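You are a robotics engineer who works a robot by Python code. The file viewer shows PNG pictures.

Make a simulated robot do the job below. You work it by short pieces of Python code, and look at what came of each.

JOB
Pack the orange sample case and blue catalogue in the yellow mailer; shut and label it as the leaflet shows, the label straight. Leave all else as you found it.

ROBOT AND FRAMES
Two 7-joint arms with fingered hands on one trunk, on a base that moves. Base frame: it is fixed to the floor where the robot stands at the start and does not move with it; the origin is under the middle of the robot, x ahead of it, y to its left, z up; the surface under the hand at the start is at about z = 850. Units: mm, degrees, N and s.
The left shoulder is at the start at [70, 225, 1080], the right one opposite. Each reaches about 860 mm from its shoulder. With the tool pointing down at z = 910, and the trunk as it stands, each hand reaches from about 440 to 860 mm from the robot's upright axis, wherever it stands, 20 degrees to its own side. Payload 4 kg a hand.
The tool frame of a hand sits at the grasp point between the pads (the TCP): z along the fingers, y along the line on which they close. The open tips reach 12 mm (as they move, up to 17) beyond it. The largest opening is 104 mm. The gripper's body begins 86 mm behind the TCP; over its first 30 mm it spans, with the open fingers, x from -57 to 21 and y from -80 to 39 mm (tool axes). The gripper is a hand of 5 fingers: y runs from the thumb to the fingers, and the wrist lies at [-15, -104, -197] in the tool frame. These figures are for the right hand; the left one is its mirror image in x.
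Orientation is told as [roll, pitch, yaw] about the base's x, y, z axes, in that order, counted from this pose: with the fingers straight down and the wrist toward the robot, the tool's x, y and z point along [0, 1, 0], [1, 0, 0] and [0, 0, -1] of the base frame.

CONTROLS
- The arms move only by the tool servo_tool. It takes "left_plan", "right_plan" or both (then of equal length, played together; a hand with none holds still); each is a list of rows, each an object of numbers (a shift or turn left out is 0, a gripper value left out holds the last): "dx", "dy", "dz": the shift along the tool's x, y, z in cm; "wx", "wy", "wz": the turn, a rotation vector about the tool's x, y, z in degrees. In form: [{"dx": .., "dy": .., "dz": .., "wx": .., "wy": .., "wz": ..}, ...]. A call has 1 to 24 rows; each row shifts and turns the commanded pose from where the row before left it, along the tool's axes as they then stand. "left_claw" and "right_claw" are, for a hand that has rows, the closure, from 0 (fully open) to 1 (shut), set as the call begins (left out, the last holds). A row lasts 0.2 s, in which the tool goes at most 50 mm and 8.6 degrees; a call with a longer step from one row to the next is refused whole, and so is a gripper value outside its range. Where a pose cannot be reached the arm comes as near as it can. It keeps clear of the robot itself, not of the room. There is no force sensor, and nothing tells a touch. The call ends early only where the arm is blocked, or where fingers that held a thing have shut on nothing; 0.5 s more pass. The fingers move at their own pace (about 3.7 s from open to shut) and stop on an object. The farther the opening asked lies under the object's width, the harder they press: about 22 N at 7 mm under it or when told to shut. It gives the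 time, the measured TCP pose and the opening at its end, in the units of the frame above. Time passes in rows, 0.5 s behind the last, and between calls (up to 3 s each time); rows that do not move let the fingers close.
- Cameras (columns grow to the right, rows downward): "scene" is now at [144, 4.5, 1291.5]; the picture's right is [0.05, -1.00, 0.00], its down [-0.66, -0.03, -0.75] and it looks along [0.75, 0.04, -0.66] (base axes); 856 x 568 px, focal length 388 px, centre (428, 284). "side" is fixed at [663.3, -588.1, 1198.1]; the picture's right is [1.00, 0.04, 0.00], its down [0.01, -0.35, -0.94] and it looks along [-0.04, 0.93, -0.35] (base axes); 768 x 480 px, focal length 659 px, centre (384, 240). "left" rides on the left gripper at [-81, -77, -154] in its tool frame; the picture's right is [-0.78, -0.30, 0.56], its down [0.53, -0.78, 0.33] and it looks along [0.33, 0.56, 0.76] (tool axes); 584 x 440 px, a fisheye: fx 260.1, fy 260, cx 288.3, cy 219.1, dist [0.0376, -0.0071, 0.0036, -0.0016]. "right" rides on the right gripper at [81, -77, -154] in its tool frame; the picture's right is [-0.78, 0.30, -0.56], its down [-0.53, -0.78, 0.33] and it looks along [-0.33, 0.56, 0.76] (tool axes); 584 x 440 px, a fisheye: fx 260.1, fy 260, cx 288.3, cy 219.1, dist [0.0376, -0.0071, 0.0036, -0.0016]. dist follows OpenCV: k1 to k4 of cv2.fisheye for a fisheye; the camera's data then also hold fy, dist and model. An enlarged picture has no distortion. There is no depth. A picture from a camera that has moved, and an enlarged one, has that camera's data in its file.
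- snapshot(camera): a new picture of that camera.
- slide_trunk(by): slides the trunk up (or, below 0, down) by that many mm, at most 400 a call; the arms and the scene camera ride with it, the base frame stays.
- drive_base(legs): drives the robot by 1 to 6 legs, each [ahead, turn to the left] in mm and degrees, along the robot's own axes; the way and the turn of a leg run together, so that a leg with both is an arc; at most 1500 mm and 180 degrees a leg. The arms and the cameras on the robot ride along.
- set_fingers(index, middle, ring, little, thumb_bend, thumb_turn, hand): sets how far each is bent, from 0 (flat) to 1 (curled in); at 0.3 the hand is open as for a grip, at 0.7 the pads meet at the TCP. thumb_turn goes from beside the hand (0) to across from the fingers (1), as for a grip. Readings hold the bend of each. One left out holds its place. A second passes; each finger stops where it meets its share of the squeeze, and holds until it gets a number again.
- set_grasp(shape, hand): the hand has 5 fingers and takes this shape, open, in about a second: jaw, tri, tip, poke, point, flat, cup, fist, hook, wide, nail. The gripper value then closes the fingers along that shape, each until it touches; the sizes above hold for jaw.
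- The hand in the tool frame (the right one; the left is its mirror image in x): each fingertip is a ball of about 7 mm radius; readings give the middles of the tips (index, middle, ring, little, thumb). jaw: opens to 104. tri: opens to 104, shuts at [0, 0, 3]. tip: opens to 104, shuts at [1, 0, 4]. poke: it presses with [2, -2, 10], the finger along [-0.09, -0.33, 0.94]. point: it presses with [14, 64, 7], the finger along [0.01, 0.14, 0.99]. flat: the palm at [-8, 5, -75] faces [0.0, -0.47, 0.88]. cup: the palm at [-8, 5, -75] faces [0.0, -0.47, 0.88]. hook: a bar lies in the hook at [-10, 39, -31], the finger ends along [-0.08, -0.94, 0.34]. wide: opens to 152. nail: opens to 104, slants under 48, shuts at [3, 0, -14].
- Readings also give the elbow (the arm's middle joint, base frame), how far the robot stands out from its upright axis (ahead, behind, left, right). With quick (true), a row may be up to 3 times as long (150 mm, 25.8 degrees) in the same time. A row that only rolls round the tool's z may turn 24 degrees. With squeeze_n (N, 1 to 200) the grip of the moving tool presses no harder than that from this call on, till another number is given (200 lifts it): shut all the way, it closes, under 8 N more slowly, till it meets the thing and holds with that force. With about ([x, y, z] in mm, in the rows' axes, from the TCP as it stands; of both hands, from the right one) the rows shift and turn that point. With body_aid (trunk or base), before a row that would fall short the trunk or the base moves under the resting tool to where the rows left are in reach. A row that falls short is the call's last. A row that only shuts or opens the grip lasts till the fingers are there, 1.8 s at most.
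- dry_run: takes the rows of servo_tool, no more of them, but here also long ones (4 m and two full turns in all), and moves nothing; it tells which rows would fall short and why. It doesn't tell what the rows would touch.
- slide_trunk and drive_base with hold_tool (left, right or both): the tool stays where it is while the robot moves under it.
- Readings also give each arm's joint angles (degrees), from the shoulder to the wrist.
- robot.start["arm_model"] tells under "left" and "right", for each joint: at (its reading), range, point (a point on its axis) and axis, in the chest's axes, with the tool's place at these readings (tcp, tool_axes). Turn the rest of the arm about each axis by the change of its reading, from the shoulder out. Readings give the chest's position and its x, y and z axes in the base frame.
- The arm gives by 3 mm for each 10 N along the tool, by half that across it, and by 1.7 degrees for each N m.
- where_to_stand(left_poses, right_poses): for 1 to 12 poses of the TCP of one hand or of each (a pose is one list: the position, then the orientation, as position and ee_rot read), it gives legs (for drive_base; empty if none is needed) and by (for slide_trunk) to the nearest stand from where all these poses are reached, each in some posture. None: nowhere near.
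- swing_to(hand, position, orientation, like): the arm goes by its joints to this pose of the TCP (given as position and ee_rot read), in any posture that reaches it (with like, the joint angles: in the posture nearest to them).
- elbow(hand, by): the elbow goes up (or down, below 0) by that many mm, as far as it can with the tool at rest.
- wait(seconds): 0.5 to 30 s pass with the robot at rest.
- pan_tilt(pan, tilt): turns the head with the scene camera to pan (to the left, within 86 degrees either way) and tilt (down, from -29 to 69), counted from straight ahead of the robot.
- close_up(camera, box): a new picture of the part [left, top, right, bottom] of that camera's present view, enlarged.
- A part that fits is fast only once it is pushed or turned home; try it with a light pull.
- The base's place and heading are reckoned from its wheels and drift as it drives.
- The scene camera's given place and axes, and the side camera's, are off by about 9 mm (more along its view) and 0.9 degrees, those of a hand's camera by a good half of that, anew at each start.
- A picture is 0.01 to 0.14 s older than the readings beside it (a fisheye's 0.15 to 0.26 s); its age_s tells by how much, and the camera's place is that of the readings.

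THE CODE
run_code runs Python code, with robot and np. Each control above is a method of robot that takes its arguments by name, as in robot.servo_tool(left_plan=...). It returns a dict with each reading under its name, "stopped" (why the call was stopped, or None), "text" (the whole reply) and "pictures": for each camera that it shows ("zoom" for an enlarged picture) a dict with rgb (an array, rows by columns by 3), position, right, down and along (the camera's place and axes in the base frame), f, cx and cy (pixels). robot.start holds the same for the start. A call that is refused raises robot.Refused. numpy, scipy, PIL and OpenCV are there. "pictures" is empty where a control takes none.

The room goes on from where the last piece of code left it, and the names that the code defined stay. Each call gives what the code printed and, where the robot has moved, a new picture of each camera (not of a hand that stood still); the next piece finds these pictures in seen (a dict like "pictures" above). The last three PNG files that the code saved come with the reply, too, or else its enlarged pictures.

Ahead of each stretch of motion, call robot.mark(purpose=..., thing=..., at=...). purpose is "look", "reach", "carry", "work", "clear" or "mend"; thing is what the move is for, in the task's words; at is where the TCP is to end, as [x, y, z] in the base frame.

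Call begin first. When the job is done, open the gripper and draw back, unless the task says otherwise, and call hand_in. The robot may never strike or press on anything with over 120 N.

Request:
begin()

```text
The code runs in /workdir/runs/start0.
t: 0.0
left_position: [407.7, 168.9, 1061.7]
left_ee_rot: [0.0, 0.0, 0.0]
left_opening: 103.9
left_shape: jaw
left_bend: [0.3, 0.3, 0.3, 0.3, 0.3, 0.97]
left_fingertips: [[-6.2, 57.9, 2.9], [11.0, 59.2, 3.7], [27.9, 60.5, 0.6], [42.9, 56.5, -18.9], [-0.2, -59.2, 2.4]]
left_joint angles: [92.1, 46.1, -49.8, 132.3, 80.5, -115.2, 75.6]
left_elbow: [305.7, 452.1, 1102.0]
right_position: [525.0, -169.1, 1030.5]
right_ee_rot: [-0.1, -0.1, 0.1]
right_opening: 103.9
right_shape: jaw
right_bend: [0.3, 0.3, 0.3, 0.3, 0.3, 0.97]
right_fingertips: [[5.7, 58.1, 3.3], [-11.1, 58.8, 3.9], [-27.8, 59.5, 0.4], [-43.7, 56.8, -18.9], [0.4, -59.0, 1.5]]
right_joint angles: [74.4, 34.4, -40.2, 113.9, 54.2, -115.2, 52.3]
right_elbow: [342.8, -400.1, 1017.5]
trunk travel left (down, up): [-575.0, 365.0]
robot x, y, heading: [0.2, 1.0, -0.0]
stands out: [601.0, 270.0, 529.0, 478.0]
chest position: [0.2, 0.1, 1079.5]
chest axes: [[1.0, 0.0, -0.0002], [0.0, 1.0, 0.0], [0.0002, 0.0, 1.0]]
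head pan, tilt: [2.7, 41.1]
at 0 s; pictures: scene, right, left, side
```

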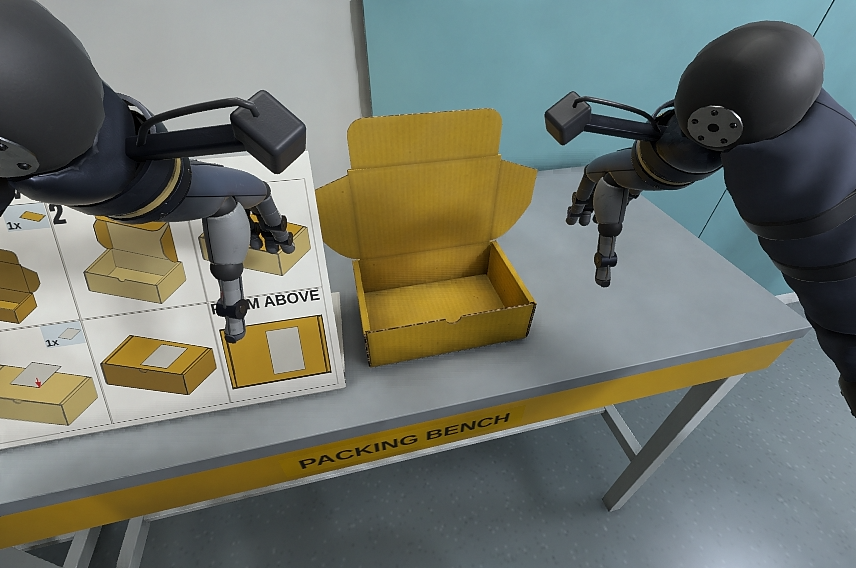

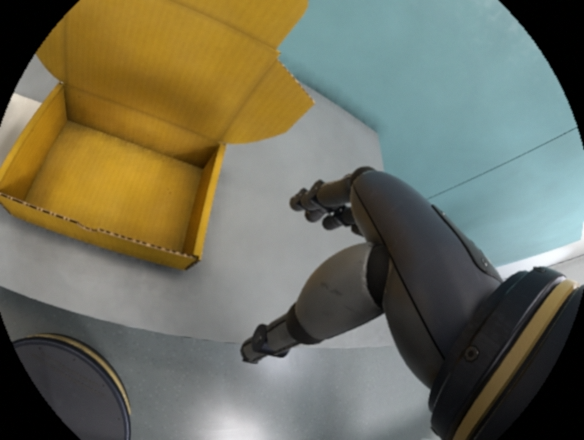

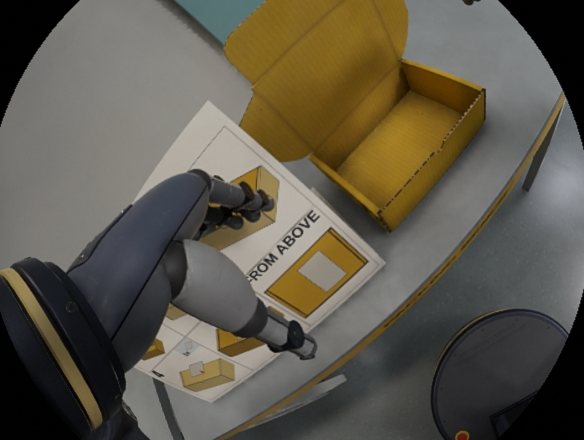

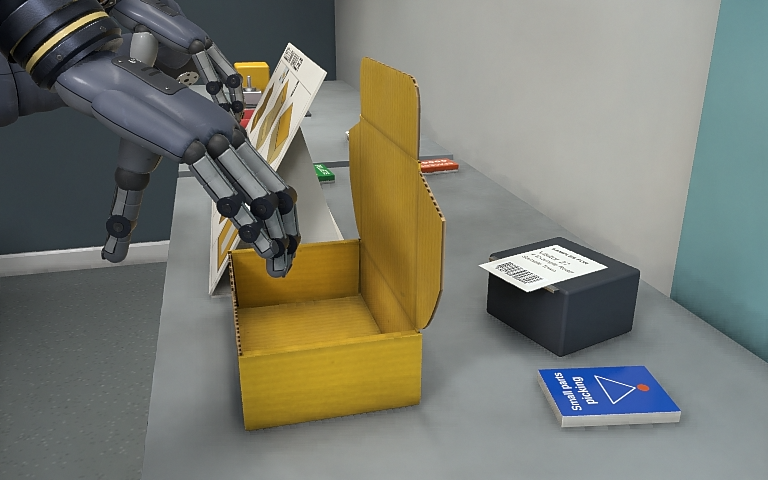

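```python
from PIL import Image
import json
print(robot.start.keys())
print({k:{kk:(vv if kk!='rgb' else vv.shape) for kk,vv in v.items()} for k,v in robot.start['pictures'].items()})
print(json.dumps(robot.start['arm_model'],default=str))
r=robot.close_up(camera='scene',box=[0,150,400,450])
r=robot.close_up(camera='side',box=[160,20,480,220])
r=robot.close_up(camera='side',box=[440,220,768,440])
```

```text
dict_keys(['stopped', 'text', 't', 'left_position', 'left_ee_rot', 'left_opening', 'left_shape', 'left_bend', 'left_fingertips', 'left_joint angles', 'left_elbow', 'right_position', 'right_ee_rot', 'right_opening', 'right_shape', 'right_bend', 'right_fingertips', 'right_joint angles', 'right_elbow', 'trunk travel left (down, up)', 'robot x, y, heading', 'stands out', 'chest position', 'chest axes', 'head pan, tilt', 'pictures', 'arm_model'])
{'scene': {'position': array([ 144. ,    4.5, 1291.5]), 'right': array([ 0.047 , -0.9989,  0.    ]), 'down': array([-0.6568, -0.0309, -0.7534]), 'along': array([ 0.7526,  0.0354, -0.6576]), 'f': 387.6, 'cx': 428.0, 'cy': 284.0, 'age_s': 0.015, 'rgb': (568, 856, 3)}, 'right': {'position': array([ 448.1,  -89.3, 1185.1]), 'right': array([ 0.2955, -0.7765,  0.5565]), 'down': array([-0.7775, -0.534 , -0.3322]), 'along': array([ 0.5552, -0.3346, -0.7615]), 'f': 260.1, 'cx': 288.3, 'cy': 219.1, 'fy': 260.0, 'dist': array([ 0.0376, -0.0071,  0.0036, -0.0016]), 'model': 'fisheye', 'age_s': 0.246, 'rgb': (440, 584, 3)}, 'left': {'position': array([ 329.9,   87.6, 1215.5]), 'right': array([-0.2962, -0.7768, -0.5558]), 'down': array([-0.7767,  0.5345, -0.3331]), 'along': array([ 0.5558,  0.3329, -0.7617]), 'f': 260.1, 'cx': 288.3, 'cy': 219.1, 'fy': 260.0, 'dist': array([ 0.0376, -0.0071,  0.0036, -0.0016]), 'model': 'fisheye', 'age_s': 0.179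, 'rgb': (440, 584, 3)}, 'side': {'position': array([ 663.3, -588.1, 1198.1]), 'right': array([0.9993, 0.0378, 0.    ]), 'down': array([ 0.0134, -0.3543, -0.935 ]), 'along': array([-0.0353,  0.9344, -0.3545]), 'f': 659.4, 'cx': 384.0, 'cy': 240.0, 'age_s': 0.025, 'rgb': (480, 768, 3)}}
{"left": {"at": [92.14, 46.14, -49.82, 132.26, 80.54, -115.17, 75.6], "range": [[-66.0, 170.0], [-23.0, 147.0], [-147.0, 147.0], [2.0, 144.0], [-164.0, 164.0], [-115.0, 115.0], [-172.0, 172.0]], "point": [[69.8, 155.0, 0.1], [69.8, 225.0, 0.1], [138.4, 296.4, 2.7], [308.8, 452.3, 22.0], [318.6, 368.9, 78.4], [302.6, 184.1, 178.6], [335.7, 184.1, 134.6]], "axis": [[0.0, -1.0, 0.0], [-0.0375, 0.0, 0.9993], [-0.6924, -0.721, -0.026], [0.4936, -0.4471, -0.746], [0.0761, 0.8767, -0.475], [-0.7735, -0.2487, -0.583], [-0.6018, -0.0001, 0.7986]], "slides": [false, false, false, false, false, false, false], "tcp": [407.0, 169.1, -18.7], "tool_axes": [[0.0, 1.0, 0.0001], [1.0, 0.0, 0.0], [0.0, 0.0001, -1.0]]}, "right": {"at": [74.37, 34.36, -40.2, 113.91, 54.23, -115.17, 52.27], "range": [[-66.0, 170.0], [-23.0, 147.0], [-147.0, 147.0], [2.0, 144.0], [-164.0, 164.0], [-115.0, 115.0], [-172.0, 172.0]], "point": [[69.8, -155.0, 0.1], [69.8, -225.0, 0.1], [148.5, -280.9, -21.9], [343.3, -400.6, -60.5], [380.8, -335.6, 7.3], [420.2, -184.7, 149.2], [453.3, -184.7, 105.3]], "axis": [[0.0, -1.0, 0.0], [-0.2692, 0.0, -0.9631], [0.795, -0.5644, -0.2223], [-0.2415, -0.6305, 0.7376], [0.1865, 0.7158, 0.6729], [0.6315, -0.6121, 0.476], [0.6019, -0.0001, -0.7986]], "slides": [false, false, false, false, false, false, false], "tcp": [524.6, -169.8, -48.0], "tool_axes": [[0.0002, 1.0, 0.0], [1.0, -0.0002, 0.0], [0.0, 0.0, -1.0]]}}
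at 0 s; pictures: 002_zoom.png, 003_zoom.png, 004_zoom.png
```

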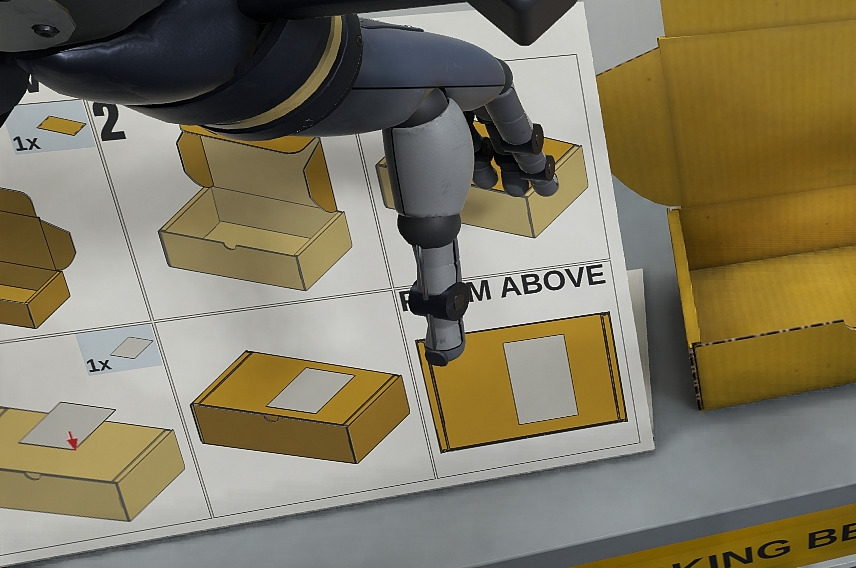

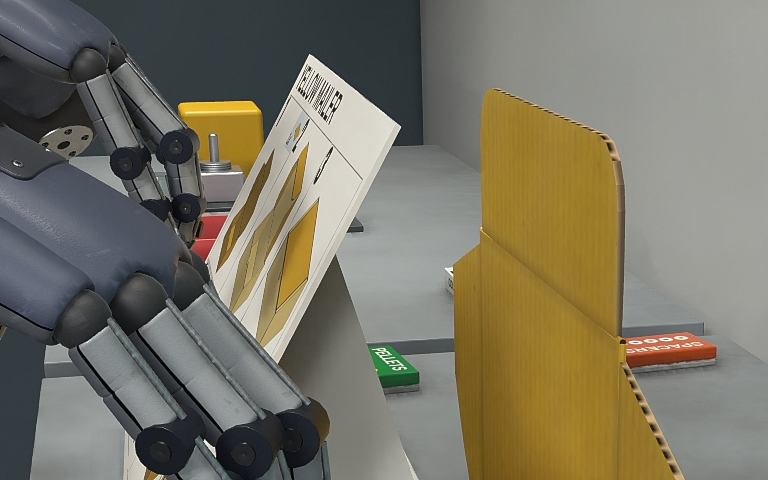

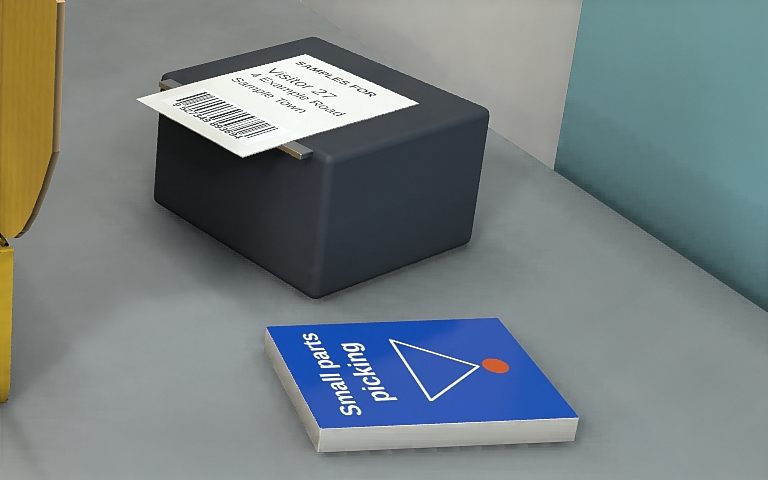

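```python
r=robot.close_up(camera='left',box=[130,90,400,410])
r=robot.close_up(camera='left',box=[240,190,390,340])
r=robot.close_up(camera='scene',box=[300,90,560,380])
```

```text
at 0 s; pictures: 005_zoom.png, 006_zoom.png, 007_zoom.png
```

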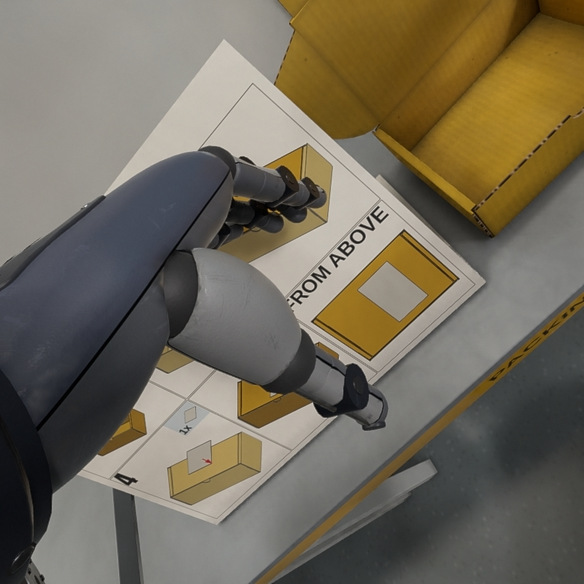

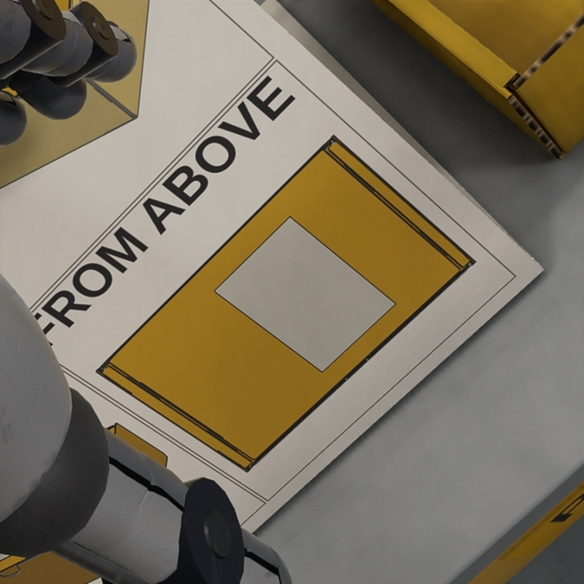

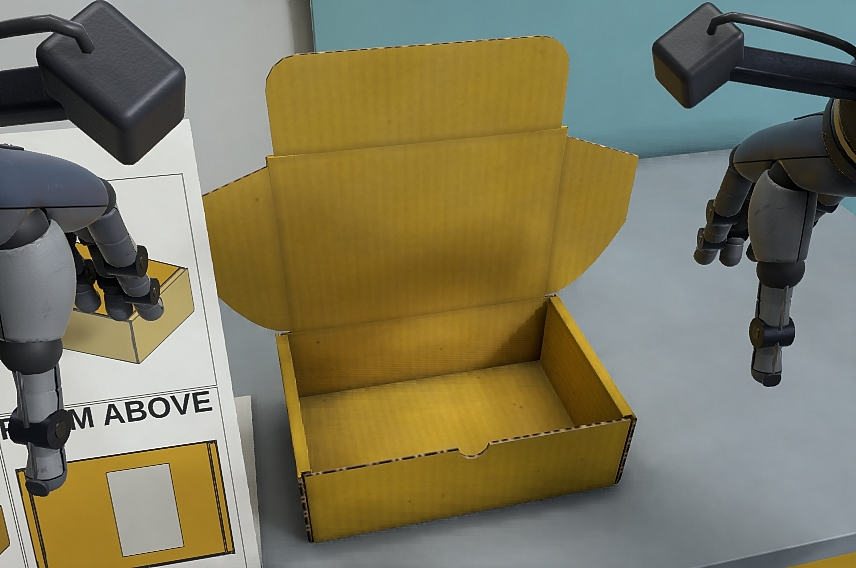

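```python
import cv2
from scipy.spatial.transform import Rotation as Rot
np.set_printoptions(precision=1,suppress=True,linewidth=160)
def ray(c,u,v):
    if c.get('model')=='fisheye':
        K=np.array([[c['f'],0,c['cx']],[0,c['fy'],c['cy']],[0,0,1.]])
        p=cv2.fisheye.undistortPoints(np.array([[[u,v]]],float),K,np.array(c['dist'],float))[0,0]
        x,y=p
    else:
        x=(u-c['cx'])/c['f']; y=(v-c['cy'])/c.get('fy',c['f'])
    d=np.array(c['right'])*x+np.array(c['down'])*y+np.array(c['along'])
    return np.array(c['position'],float),d/np.linalg.norm(d)
def onz(c,u,v,z):
    o,d=ray(c,u,v); return o+d*(z-o[2])/d[2]
def tri(*obs):
    A=np.zeros((3,3));b=np.zeros(3);rs=[]
    for c,u,v in obs:
        o,d=ray(c,u,v);M=np.eye(3)-np.outer(d,d);A+=M;b+=M@o;rs.append((o,M))
    p=np.linalg.solve(A,b)
    return p,[round(float(np.linalg.norm(M@(p-o))),1) for o,M in rs]
def proj(c,P):
    P=np.atleast_2d(np.array(P,float))-np.array(c['position'])
    X=np.stack([P@c['right'],P@c['down'],P@c['along']],1)
    if c.get('model')=='fisheye':
        r=np.hypot(X[:,0],X[:,1]);th=np.arctan2(r,X[:,2]);k=c['dist']
        td=th*(1+k[0]*th**2+k[1]*th**4+k[2]*th**6+k[3]*th**8)
        return np.stack([c['cx']+c['f']*td*X[:,0]/r,c['cy']+c['fy']*td*X[:,1]/r],1)
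    return np.stack([c['cx']+c['f']*X[:,0]/X[:,2],c['cy']+c['f']*X[:,1]/X[:,2]],1)
P0=robot.start['pictures']
sc,sd,cl,cr=P0['scene'],P0['side'],P0['left'],P0['right']
print('FR bottom',tri((sc,528,337),(sd,246,430)))
print('FR top',tri((sc,535,304),(sd,239,357)))
print('FL top',tri((sc,364,333),(sd,231,252)))
print('BR top',tri((sc,495,240),(sd,421,333)))
print('BL top',tri((sc,353,260),(sd,359,239)))
print('lid R top',tri((sc,500,153),(sd,420,162)))
print('lid L top',tri((sc,348,169),(sd,361,115)))
print('orange',[onz(sd,*p,850) for p in [(458,171),(421,173)]])
print('green',[onz(sd,*p,850) for p in [(335,183),(320,184)]])
print('blue',[onz(sd,*p,850) for p in [(562,428),(680,422),(538,379)]])
print('printer',[onz(sd,*p,850) for p in [(487,313),(561,356),(633,331)]])
print('table',[onz(sc,*p,850) for p in [(0,503),(810,327),(640,195)]],[onz(sd,*p,850) for p in [(143,478),(178,178),(452,160),(768,362)]])
print('leaflet',tri((sc,346,387),(sd,210,295)),tri((sc,307,151),(sd,327,73)))
```

```text
FR bottom (array([ 531.2, -127.5,  851.9]), [2.6, 2.6])
FR top (array([ 529.9, -125. ,  921.1]), [2.6, 2.6])
FL top (array([465.5,  99.3, 922.4]), [2.5, 2.5])
BR top (array([677.7, -82.2, 923. ]), [2.6, 2.6])
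BL top (array([608.1, 140.3, 925.8]), [3.5, 3.5])
lid R top (array([ 673.6,  -71.5, 1071.7]), [2.6, 2.6])
lid L top (array([ 611.9,  129.4, 1072.8]), [2.0, 2.0])
orange [array([765.6, 735.2, 850. ]), array([689.3, 716.5, 850. ])]
green [array([522.5, 635.8, 850. ]), array([494.5, 627.7, 850. ])]
blue [array([ 796.8, -115.3,  850. ]), array([ 900.3, -103. ,  850. ]), array([790.1, -40. , 850. ])]
printer [array([756.2,  96.7, 850. ]), array([821.1,   3.6, 850. ]), array([910.9,  59.7, 850. ])]
table [array([278.3, 461.4, 850. ]), array([ 576.5, -562.9,  850. ]), array([ 990.5, -454.5,  850. ])] [array([ 464.2, -189.3,  850. ]), array([207.9, 660.1, 850. ]), array([758.8, 828.9, 850. ]), array([1025.7,   -0.2,  850. ])]
leaflet (array([428.9, 123.5, 856.6]), [3.0, 3.0]) (array([ 571.7,  163.4, 1112.8]), [1.4, 1.4])
at 0 s; pictures: none, as the robot has not moved
```

```python
robot.mark(purpose='look',thing='leaflet and orange sample case',at=[407.7,168.9,1061.7])
r=robot.pan_tilt(pan=45,tilt=35)
print(r['text'])
```

```text
t: 1.5
left_position: [407.7, 168.9, 1061.7]
left_ee_rot: [0.0, 0.0, 0.0]
left_opening: 103.9
left_shape: jaw
left_bend: [0.3, 0.3, 0.3, 0.3, 0.3, 0.97]
left_fingertips: [[-6.2, 57.9, 2.9], [11.0, 59.2, 3.7], [27.9, 60.5, 0.6], [42.9, 56.5, -18.9], [-0.2, -59.2, 2.4]]
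left_joint angles: [92.1, 46.1, -49.8, 132.3, 80.5, -115.2, 75.6]
left_elbow: [305.7, 452.1, 1102.0]
right_position: [525.0, -169.1, 1030.5]
right_ee_rot: [-0.1, -0.1, 0.1]
right_opening: 103.9
right_shape: jaw
right_bend: [0.3, 0.3, 0.3, 0.3, 0.3, 0.97]
right_fingertips: [[5.7, 58.1, 3.3], [-11.1, 58.8, 3.9], [-27.8, 59.5, 0.4], [-43.7, 56.8, -18.9], [0.4, -59.0, 1.5]]
right_joint angles: [74.4, 34.4, -40.2, 113.9, 54.2, -115.2, 52.3]
right_elbow: [342.8, -400.1, 1017.5]
trunk travel left (down, up): [-575.0, 365.0]
robot x, y, heading: [0.2, 1.0, -0.0]
stands out: [601.0, 270.0, 529.0, 478.0]
chest position: [0.2, 0.1, 1079.5]
chest axes: [[1.0, 0.0, -0.0002], [0.0, 1.0, 0.0], [0.0002, 0.0, 1.0]]
head pan, tilt: [44.9, 35.0]
at 1 s; pictures: scene, side
```

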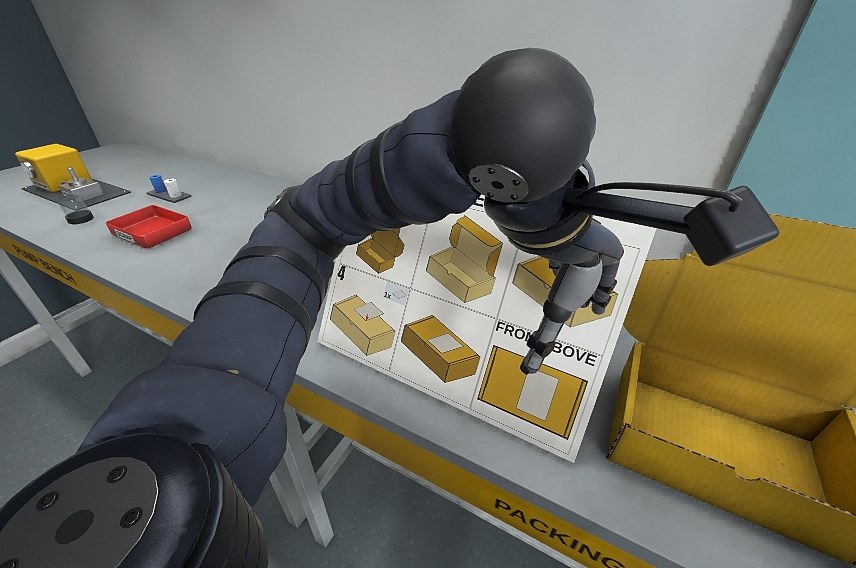

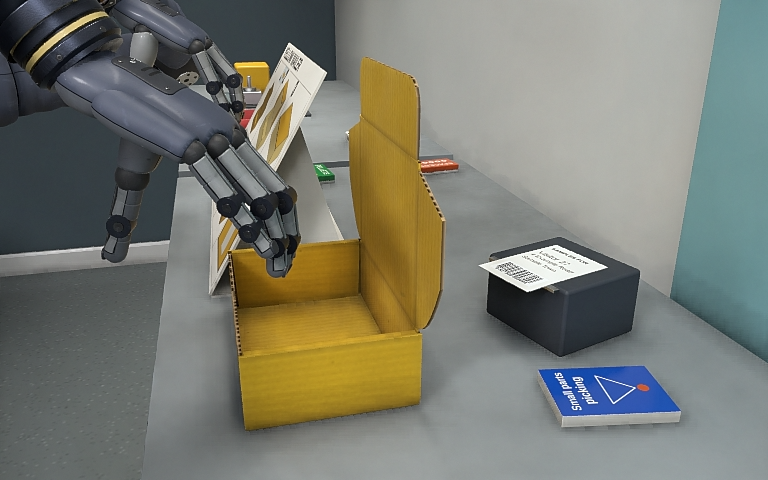

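```python
S1=seen['scene']
z1=robot.close_up(camera='scene',box=[310,190,650,470])['pictures']['zoom']
z2=robot.close_up(camera='scene',box=[400,200,540,310])['pictures']['zoom']
z3=robot.close_up(camera='side',box=[300,110,480,220])['pictures']['zoom']
print({k:v for k,v in z1.items() if k!='rgb'})
```

```text
{'position': array([ 120. ,   69.7, 1301.8]), 'right': array([ 0.7, -0.7, -0. ]), 'down': array([-0.4, -0.4, -0.8]), 'along': array([ 0.6,  0.6, -0.6]), 'f': 786.3, 'cx': 322.5, 'cy': 190.7, 'age_s': 0.036}
at 1 s; pictures: 010_zoom.png, 011_zoom.png, 012_zoom.png
```

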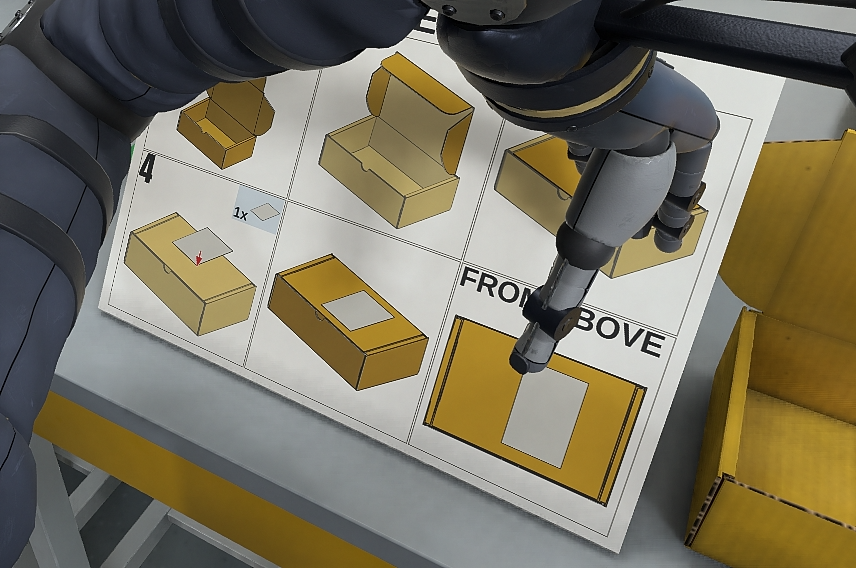

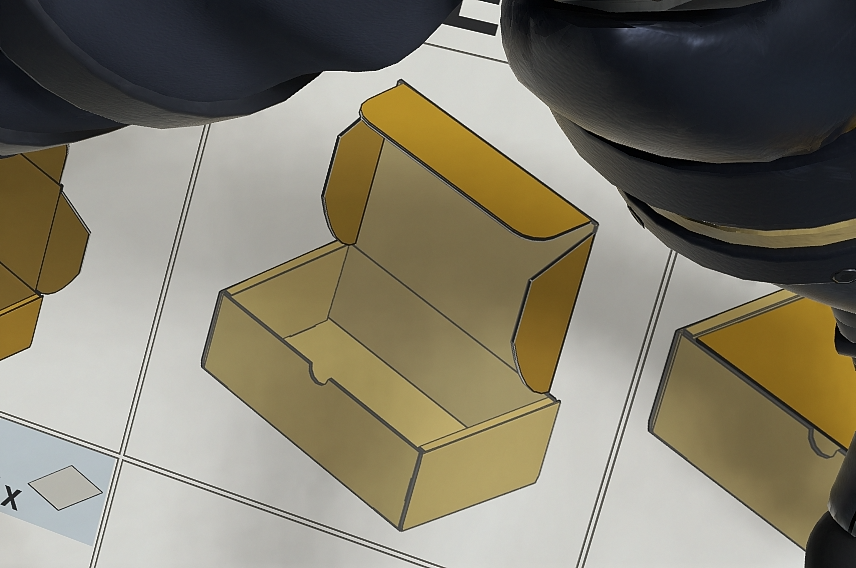

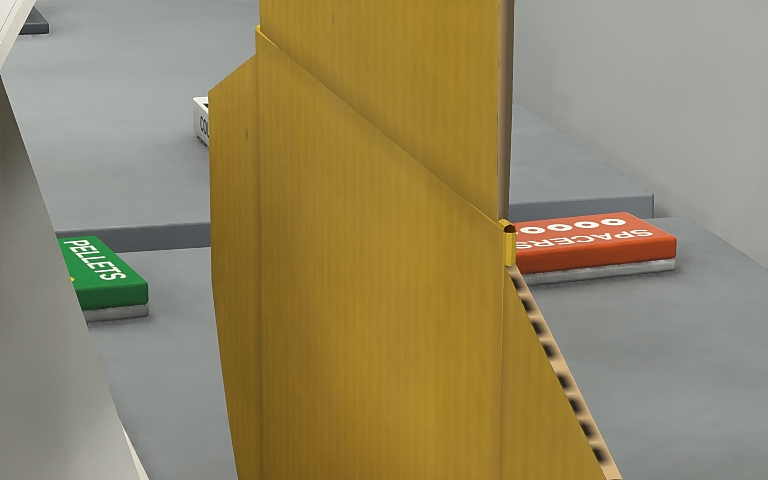

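```python
src=np.float32([(96,371),(333,135),(475,264),(250,471)])
dst=np.float32([(0,0),(233,0),(233,153),(0,153)])
H=cv2.getPerspectiveTransform(src,dst)
print(cv2.perspectiveTransform(np.float32([[(215,291),(290,217),(396,303),(323,372)]]),H))
TH=np.radians(16.3)
Rb=np.array([[np.cos(TH),-np.sin(TH),0],[np.sin(TH),np.cos(TH),0],[0,0,1]])
def tob(p): return np.array(p,float)@Rb
def frb(p): return np.array(p,float)@Rb.T
print('orange top',[tob(onz(z3,*p,866)) for p in [(676,238),(627,212),(516,251),(510,220)]], tob(onz(z3,675,269,850)), tob(onz(z3,522,284,850)))
print('leaflet bl',tob(onz(S1,319,341,852)),'br',tob(onz(S1,574,462,852)))
print('leaflet top', tob(onz(sd,290,42,1113)),tob(onz(sd,327,73,1113)))
print('legs',tob(onz(S1,325,546,0)),tob(onz(S1,298,526,0)),tob(onz(sc,611,511,0)))
print('base',[onz(cl,*p,250) for p in [(432,380),(470,322),(520,310)]])
```

```text
[[[ 99.3  20.8]
  [172.9  20.7]
  [174.  131. ]
  [ 99.1 131.8]]]
orange top [array([938.2, 481.9, 866. ]), array([932.7, 536.9, 866. ]), array([857., 477., 866.]), array([871.9, 535.3, 866. ])] [939.4 484.7 850. ] [860.1 476.4 850. ]
leaflet bl [465.5 421.8 852. ] br [451.4   3.  852. ]
leaflet top [ 605.6  455.1 1113. ] [ 591.9  -16.8 1113. ]
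legs [425.2 541.8  -0. ] [427.6 652.    0. ] [ 429.7 -677.3    0. ]
base [array([150.7, 229.7, 250. ]), array([271.1,  32.7, 250. ]), array([ 213.7, -136.2,  250. ])]
at 1 s; pictures: none, as the robot has not moved
```

```python
robot.mark(purpose='reach',thing='orange sample case',at=[712,737,870])
r=robot.slide_trunk(by=240)
print(r['text'])
```

```text
t: 5.0
left_position: [407.4, 169.2, 1300.8]
left_ee_rot: [0.0, 0.1, 0.0]
left_opening: 103.9
left_shape: jaw
left_bend: [0.3, 0.3, 0.3, 0.3, 0.3, 0.97]
left_fingertips: [[-6.2, 57.9, 2.9], [11.0, 59.2, 3.7], [27.9, 60.5, 0.6], [42.9, 56.5, -18.9], [-0.2, -59.2, 2.4]]
left_joint angles: [92.2, 46.1, -49.7, 132.2, 80.6, -115.2, 75.5]
left_elbow: [307.6, 452.5, 1340.6]
right_position: [525.1, -170.0, 1271.9]
right_ee_rot: [-0.1, -0.1, 0.1]
right_opening: 103.9
right_shape: jaw
right_bend: [0.3, 0.3, 0.3, 0.3, 0.3, 0.97]
right_fingertips: [[5.7, 58.1, 3.3], [-11.1, 58.8, 3.9], [-27.8, 59.5, 0.4], [-43.7, 56.8, -18.9], [0.4, -59.0, 1.5]]
right_joint angles: [74.4, 34.4, -40.3, 113.9, 54.3, -115.1, 52.3]
right_elbow: [343.6, -400.2, 1259.8]
trunk travel left (down, up): [-815.0, 125.0]
robot x, y, heading: [0.2, 1.0, -0.0]
stands out: [602.0, 270.0, 529.0, 478.0]
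chest position: [1.4, 0.8, 1319.1]
chest axes: [[1.0, 0.0, -0.0004], [0.0, 1.0, 0.0], [0.0004, 0.0, 1.0]]
head pan, tilt: [45.0, 35.0]
at 5 s; pictures: scene, right, left, side
```

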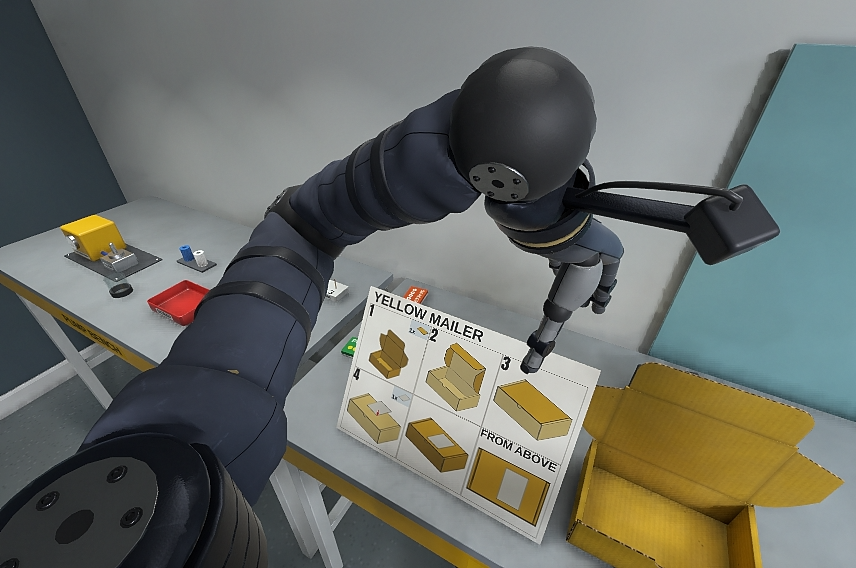

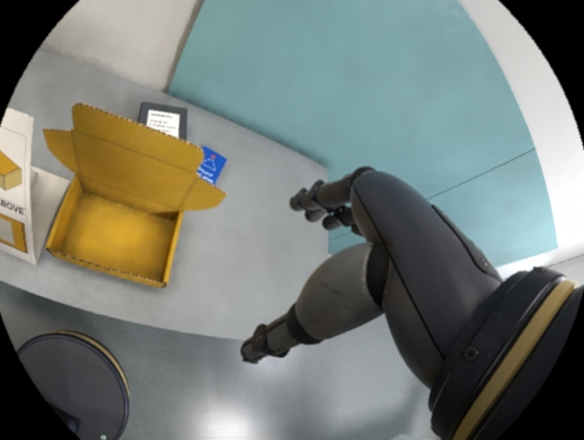

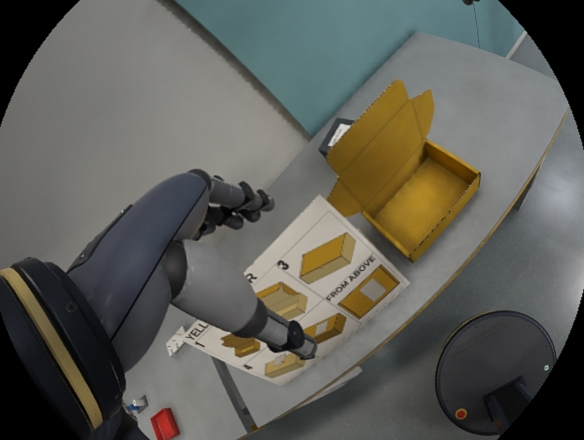

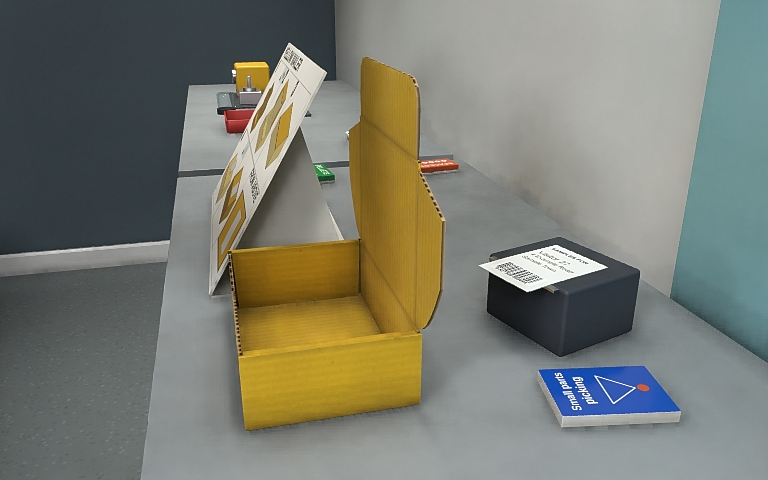

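```python
P2=dict(seen)
def cu(cam,box): return robot.close_up(camera=cam,box=[int(round(b)) for b in box])['pictures']['zoom']
z4=cu('scene',[320,280,620,550])
z5=cu('scene',[330,260,480,360])
z6=cu('right',[30,90,240,300])
```

```text
at 5 s; pictures: 015_zoom.png, 016_zoom.png, 017_zoom.png
```

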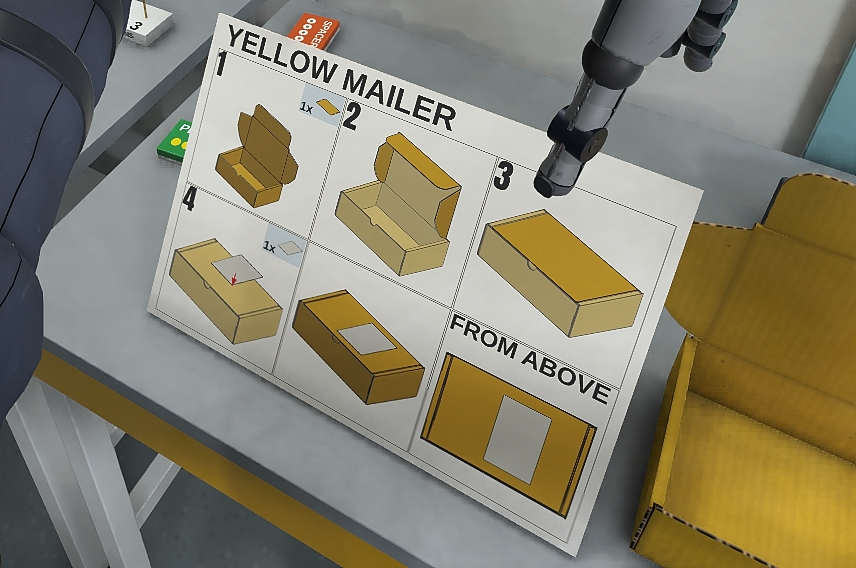

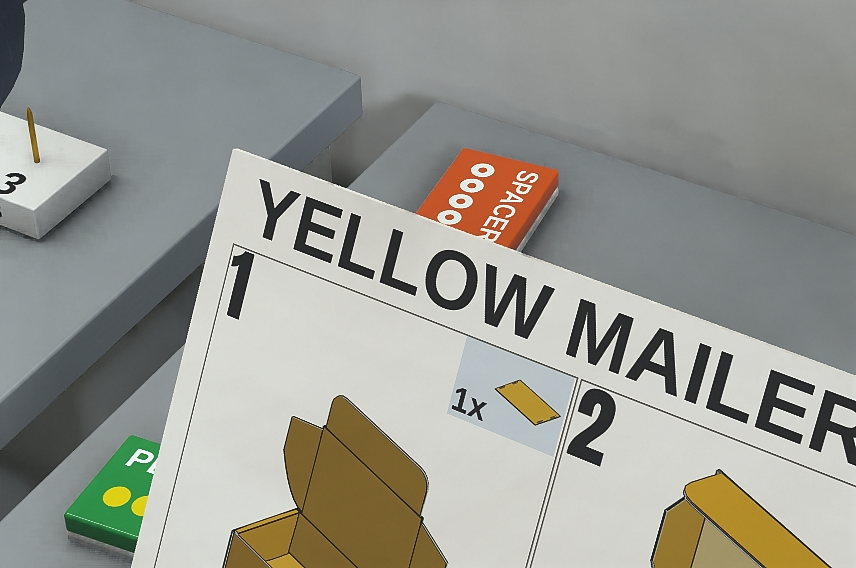

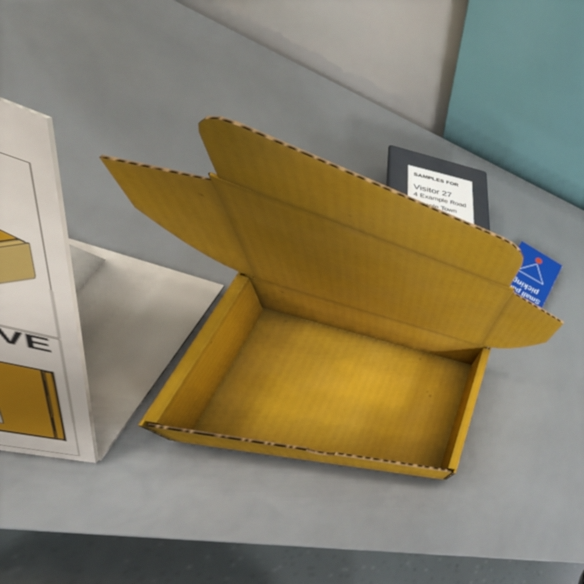

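```python
for nm,a,b in [('far right top',(559,169),(676,238)),('far left top',(463,148),(627,212))]:
    p,e=tri((z5,*a),(z3,*b));print(nm,tob(p),e)
print([tob(onz(z5,*p,866)) for p in [(559,169),(463,148),(417,211),(516,249)]])
print('bench corner',tob(onz(z5,437,102,850)),tob(onz(z5,0,520,850)))
print('leaf TL',tob(tri((z4,219,13),(sd,290,42))[0]),'TR',tob(tri((z4,703,190),(sd,327,73))[0]))
print('leaf BL',tob(onz(z4,147,311,853)),'BR',tob(onz(z4,575,557,853)))
print('rear leg',tob(onz(z6,224,285,852)),tob(onz(z6,98,462,852)))
AM=robot.start['arm_model']
def fk(side,q):
    m=AM[side];R=np.eye(3);t=np.zeros(3);pts=[];axs=[]
    for i in range(7):
        p=np.array(m['point'][i]);a=np.array(m['axis'][i]);a=a/np.linalg.norm(a)
        pts.append(R@p+t);axs.append(R@a)
        th=np.radians(q[i]-m['at'][i]);K=np.array([[0,-a[2],a[1]],[a[2],0,-a[0]],[-a[1],a[0],0]])
        Ri=np.eye(3)+np.sin(th)*K+(1-np.cos(th))*K@K
        t=t+R@(p-Ri@p);R=R@Ri
    return R@np.array(m['tcp'])+t, R@np.array(m['tool_axes']).T, np.array(pts),np.array(axs)
R0=np.array([[0,1,0],[1,0,0],[0,0,-1.]]).T
def rpy2R(r): return Rot.from_euler('xyz',r,degrees=True).as_matrix()@R0
def R2rpy(R): return Rot.from_matrix(R@R0.T).as_euler('xyz',degrees=True)
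def ik(side,p,R,q0,it=60):
    q=np.array(q0,float);lo,hi=np.array(AM[side]['range']).T
    for k in range(it):
        pp,RR,pts,axs=fk(side,q)
        e=np.r_[(p-pp)/300,Rot.from_matrix(R@RR.T).as_rotvec()]
        if np.linalg.norm(e)<1e-3:break
        J=np.r_[np.cross(axs,pp-pts).T/300,axs.T]
        free=np.ones(7,bool)
        for _ in range(3):
            Jf=J*free
            dq=np.degrees(Jf.T@np.linalg.solve(Jf@Jf.T+1e-3*np.eye(6),e))
            bad=((q>=hi-1e-6)&(dq>0))|((q<=lo+1e-6)&(dq<0))
            if not bad.any():break
            free&=~bad
        dq*=min(1,15/max(1e-9,np.abs(dq).max()))
        q=np.clip(q+dq,lo,hi)
    return q,np.linalg.norm(e)
print(fk('right',robot.start['right_joint angles'])[:2])
for q in ([0,0,0,2,0,0,0],[0,0,0,90,0,0,0]):
    p,R,pts,ax=fk('right',q);print(p,R2rpy(R),pts[3],pts[5])
```

```text
far right top [939.  474.5 872.1] [5.4, 5.4]
far left top [932.7 528.  871.8] [4.8, 4.8]
[array([954.9, 481. , 866. ]), array([947.2, 534.9, 866. ]), array([888.1, 527.1, 866. ]), array([884.9, 467.2, 866. ])]
bench corner [997.8 582.3 850. ] [626.5 580.8 850. ]
leaf TL [ 602.8  412.6 1118. ] TR [ 596.2   -0.3 1112.8]
leaf BL [463.4 423.7 853. ] BR [452.3   5.4 853. ]
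rear leg [641.8  -3.5 852. ] [448.8   1.3 852. ]
(array([ 524.7, -170.3,  -47.8]), array([[ 0.,  1.,  0.],
       [ 1., -0., -0.],
       [-0.,  0., -1.]]))
[  53.2 -210.2 -861.8] [-0. 35. -0.] [  89.9 -225.  -329.9] [  80.8 -225.1 -640.4]
[ 620.2 -210.2 -385.1] [ -0. -53.   0.] [  89.9 -225.  -329.9] [ 399.9 -225.1 -349.8]
at 5 s; pictures: none, as the robot has not moved
```

```python
def Rz(a): return Rot.from_euler('z',a,degrees=True).as_matrix()
def segdist(a,b,c,d,n=40):
    A=a+np.linspace(0,1,n)[:,None]*(b-a);B=c+np.linspace(0,1,n)[:,None]*(d-c)
    return np.linalg.norm(A[:,None]-B[None],axis=2).min()
rng=np.random.default_rng(0)
def sols(side,stand,zs,p,rpy,n=12):
    Rs=Rz(stand[2]);o=np.array([stand[0],stand[1],zs]);R=rpy2R(rpy) if np.ndim(rpy)==1 else rpy
    lo,hi=np.array(AM[side]['range']).T;out=[]
    for k in range(n):
        q0=np.array(AM[side]['at']) if k==0 else np.r_[rng.uniform(0,100),rng.uniform(0,60),rng.uniform(-100,20),rng.uniform(30,110),rng.uniform(-90,90),rng.uniform(-90,60),rng.uniform(-90,90)]
        q,e=ik(side,Rs.T@(np.array(p)-o),Rs.T@R,q0)
        if e<3e-3:
            pts=fk(side,q)[2]@Rs.T+o;out.append((q,pts))
    return out
LT=(np.array([596,0,1113.]),np.array([603,420,1118.]))
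for stand in [(180,340,62),(200,320,58),(220,300,54),(230,280,50)]:
    print(stand)
    for q,pts in sols('right',stand,1320,[897,502,860],[0,0,99],4):
        print('  ',q,pts[3],round(min(segdist(pts[1],pts[3],*LT),segdist(pts[3],pts[5],*LT))),round(np.linalg.norm(pts[5]-pts[1])))
print(robot.where_to_stand(right_poses=[list(frb([897,502,860]))+[0,0,115]])['text'])
```

```text
(180, 340, 62)
   [ 19.6  61.4 -28.1  53.8 109.4 -55.1 -76.5] [ 697.3  225.9 1169.5] 93 589
   [  82.1   63.  -146.3   53.8   14.9   40.5   67.7] [ 739.8  298.  1281.8] 180 589
   [ 32.8  23.   57.3  53.8  20.7 -93.6 -94.6] [ 618.6  378.4 1076. ] 14 589
(200, 320, 58)
   [ 26.3  55.9 -31.6  56.6 100.5 -55.3 -69.9] [ 708.2  204.2 1154. ] 88 582
   [ 32.9  60.1 -47.8  56.6 -67.8  49.7 108. ] [ 721.2  203.7 1178.5] 110 582
   [  66.1   63.5 -108.4   56.6  155.2  -37.4  -88.9] [ 749.3  233.2 1247.8] 161 582
   [ 24.9  54.4 -27.1  56.6  97.1 -57.1 -69.6] [ 703.9  205.5 1146.5] 82 582
(220, 300, 54)
   [ 32.6  50.1 -36.5  58.   94.2 -55.2 -64.7] [ 719.7  187.3 1142.8] 88 579
   [ 26.4  40.2 -11.5  58.   74.6 -66.7 -65.9] [ 689.7  206.8 1100.6] 49 579
(230, 280, 50)
   [ 39.5  42.6 -40.8  54.4  89.5 -56.1 -62.9] [ 721.5  182.8 1135.5] 85 588
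   [ 35.6  38.4 -27.8  54.4  79.5 -61.6 -63.5] [ 706.8  191.  1115.4] 67 588
   [ 59.4  49.5 -86.9  54.4 125.  -40.6 -69.4] [ 756.8  187.6 1204.1] 139 588
legs: [[0.0, 45.0], [318.2, 0.0], [0.0, 45.0]]
by: -100.0
at 5 s; pictures: scene, side
```

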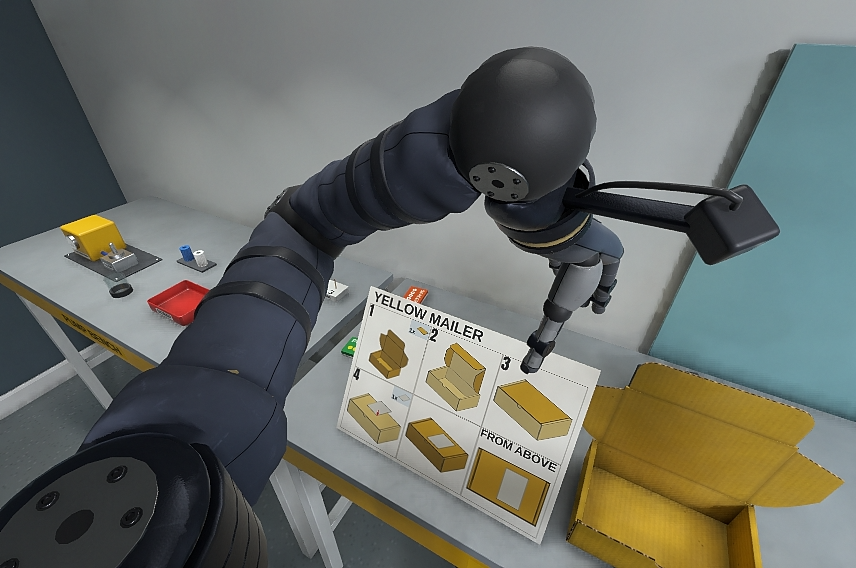

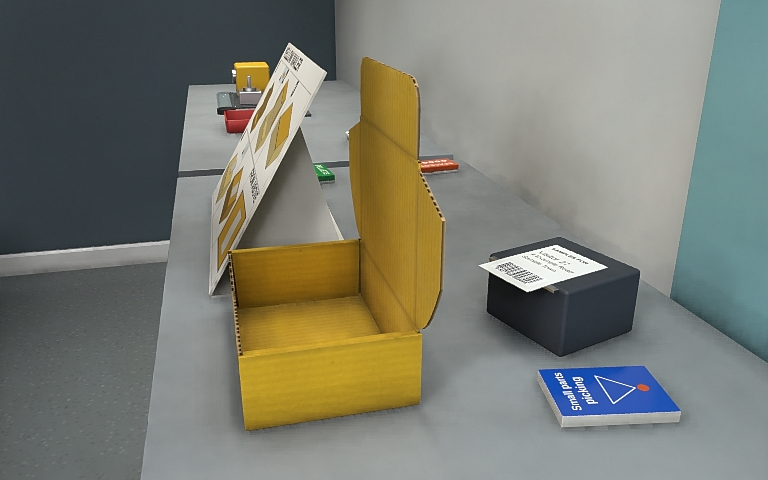

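```python
robot.mark(purpose='reach',thing='orange sample case',at=[720,733,862])
r=robot.drive_base(legs=[[0,73],[365,0]])
print(r['stopped'])
r=robot.pan_tilt(pan=-35,tilt=45)
print(r['text']);ST=r
```

```text
None
t: 12.7
left_position: [63.4, 794.1, 1301.7]
left_ee_rot: [0.1, -0.1, 73.4]
left_opening: 103.9
left_shape: jaw
left_bend: [0.3, 0.3, 0.3, 0.3, 0.3, 0.97]
left_fingertips: [[-6.2, 57.9, 2.9], [11.0, 59.2, 3.7], [27.9, 60.5, 0.6], [42.9, 56.5, -18.9], [-0.2, -59.2, 2.4]]
left_joint angles: [92.2, 46.0, -49.8, 132.1, 80.6, -115.3, 75.6]
left_elbow: [-235.1, 779.7, 1341.6]
right_position: [421.5, 809.4, 1272.7]
right_ee_rot: [0.0, 0.0, 73.2]
right_opening: 103.9
right_shape: jaw
right_bend: [0.3, 0.3, 0.3, 0.3, 0.3, 0.97]
right_fingertips: [[5.7, 58.1, 3.3], [-11.1, 58.8, 3.9], [-27.8, 59.5, 0.4], [-43.7, 56.8, -18.9], [0.4, -59.0, 1.5]]
right_joint angles: [74.5, 34.4, -40.2, 113.8, 54.3, -115.2, 52.3]
right_elbow: [591.0, 568.4, 1258.7]
trunk travel left (down, up): [-815.0, 125.0]
robot x, y, heading: [107.4, 360.4, 73.2]
stands out: [601.0, 270.0, 529.0, 478.0]
chest position: [107.5, 355.6, 1319.0]
chest axes: [[0.2871, 0.9579, -0.0002], [-0.9579, 0.2871, 0.0], [0.0, 0.0002, 1.0]]
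head pan, tilt: [-35.1, 45.0]
at 13 s; pictures: scene, right, left, side
```

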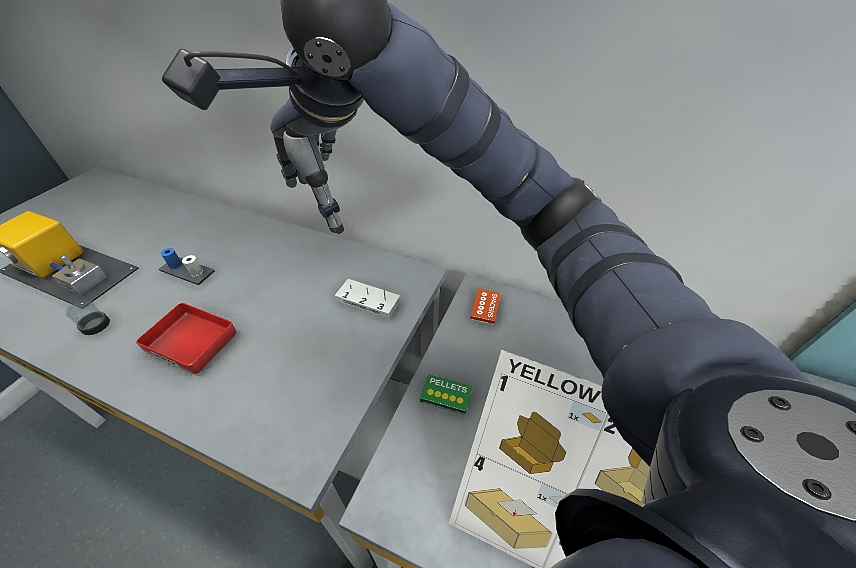

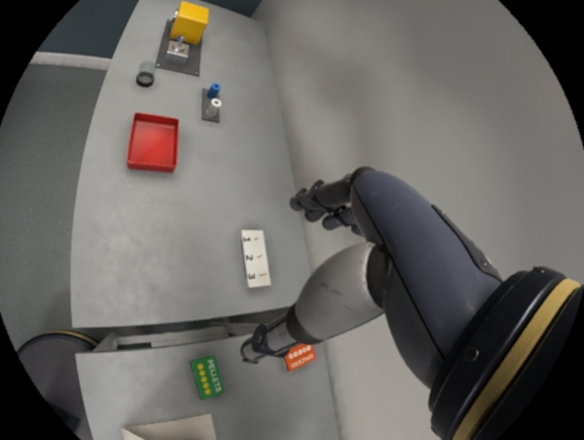

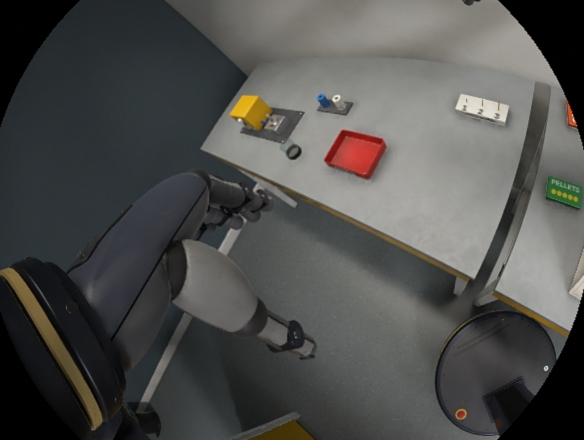

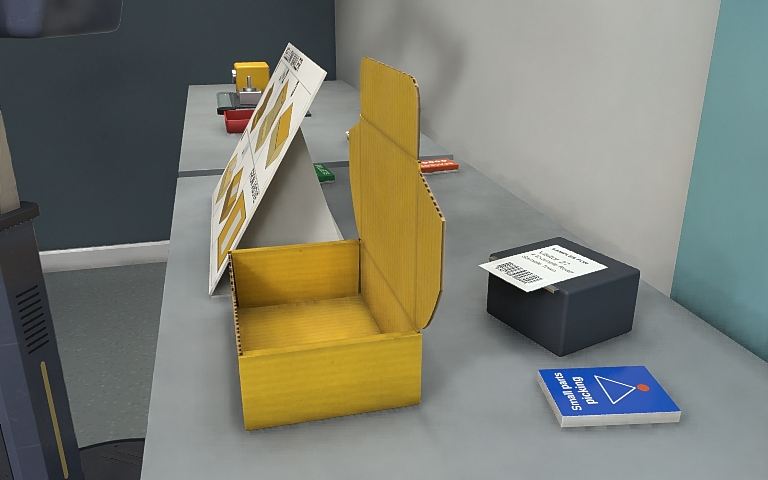

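```python
P3=dict(seen)
print('other bench',tob(onz(P3['left'],298,412,850)),tob(onz(P3['left'],236,438,850)))
z7=cu('scene',[430,265,545,345])
z8=cu('right',[255,305,345,395])
```

```text
other bench [-100.5  800.5  850. ] [-346.1  899.6  850. ]
at 13 s; pictures: 023_zoom.png, 024_zoom.png
```

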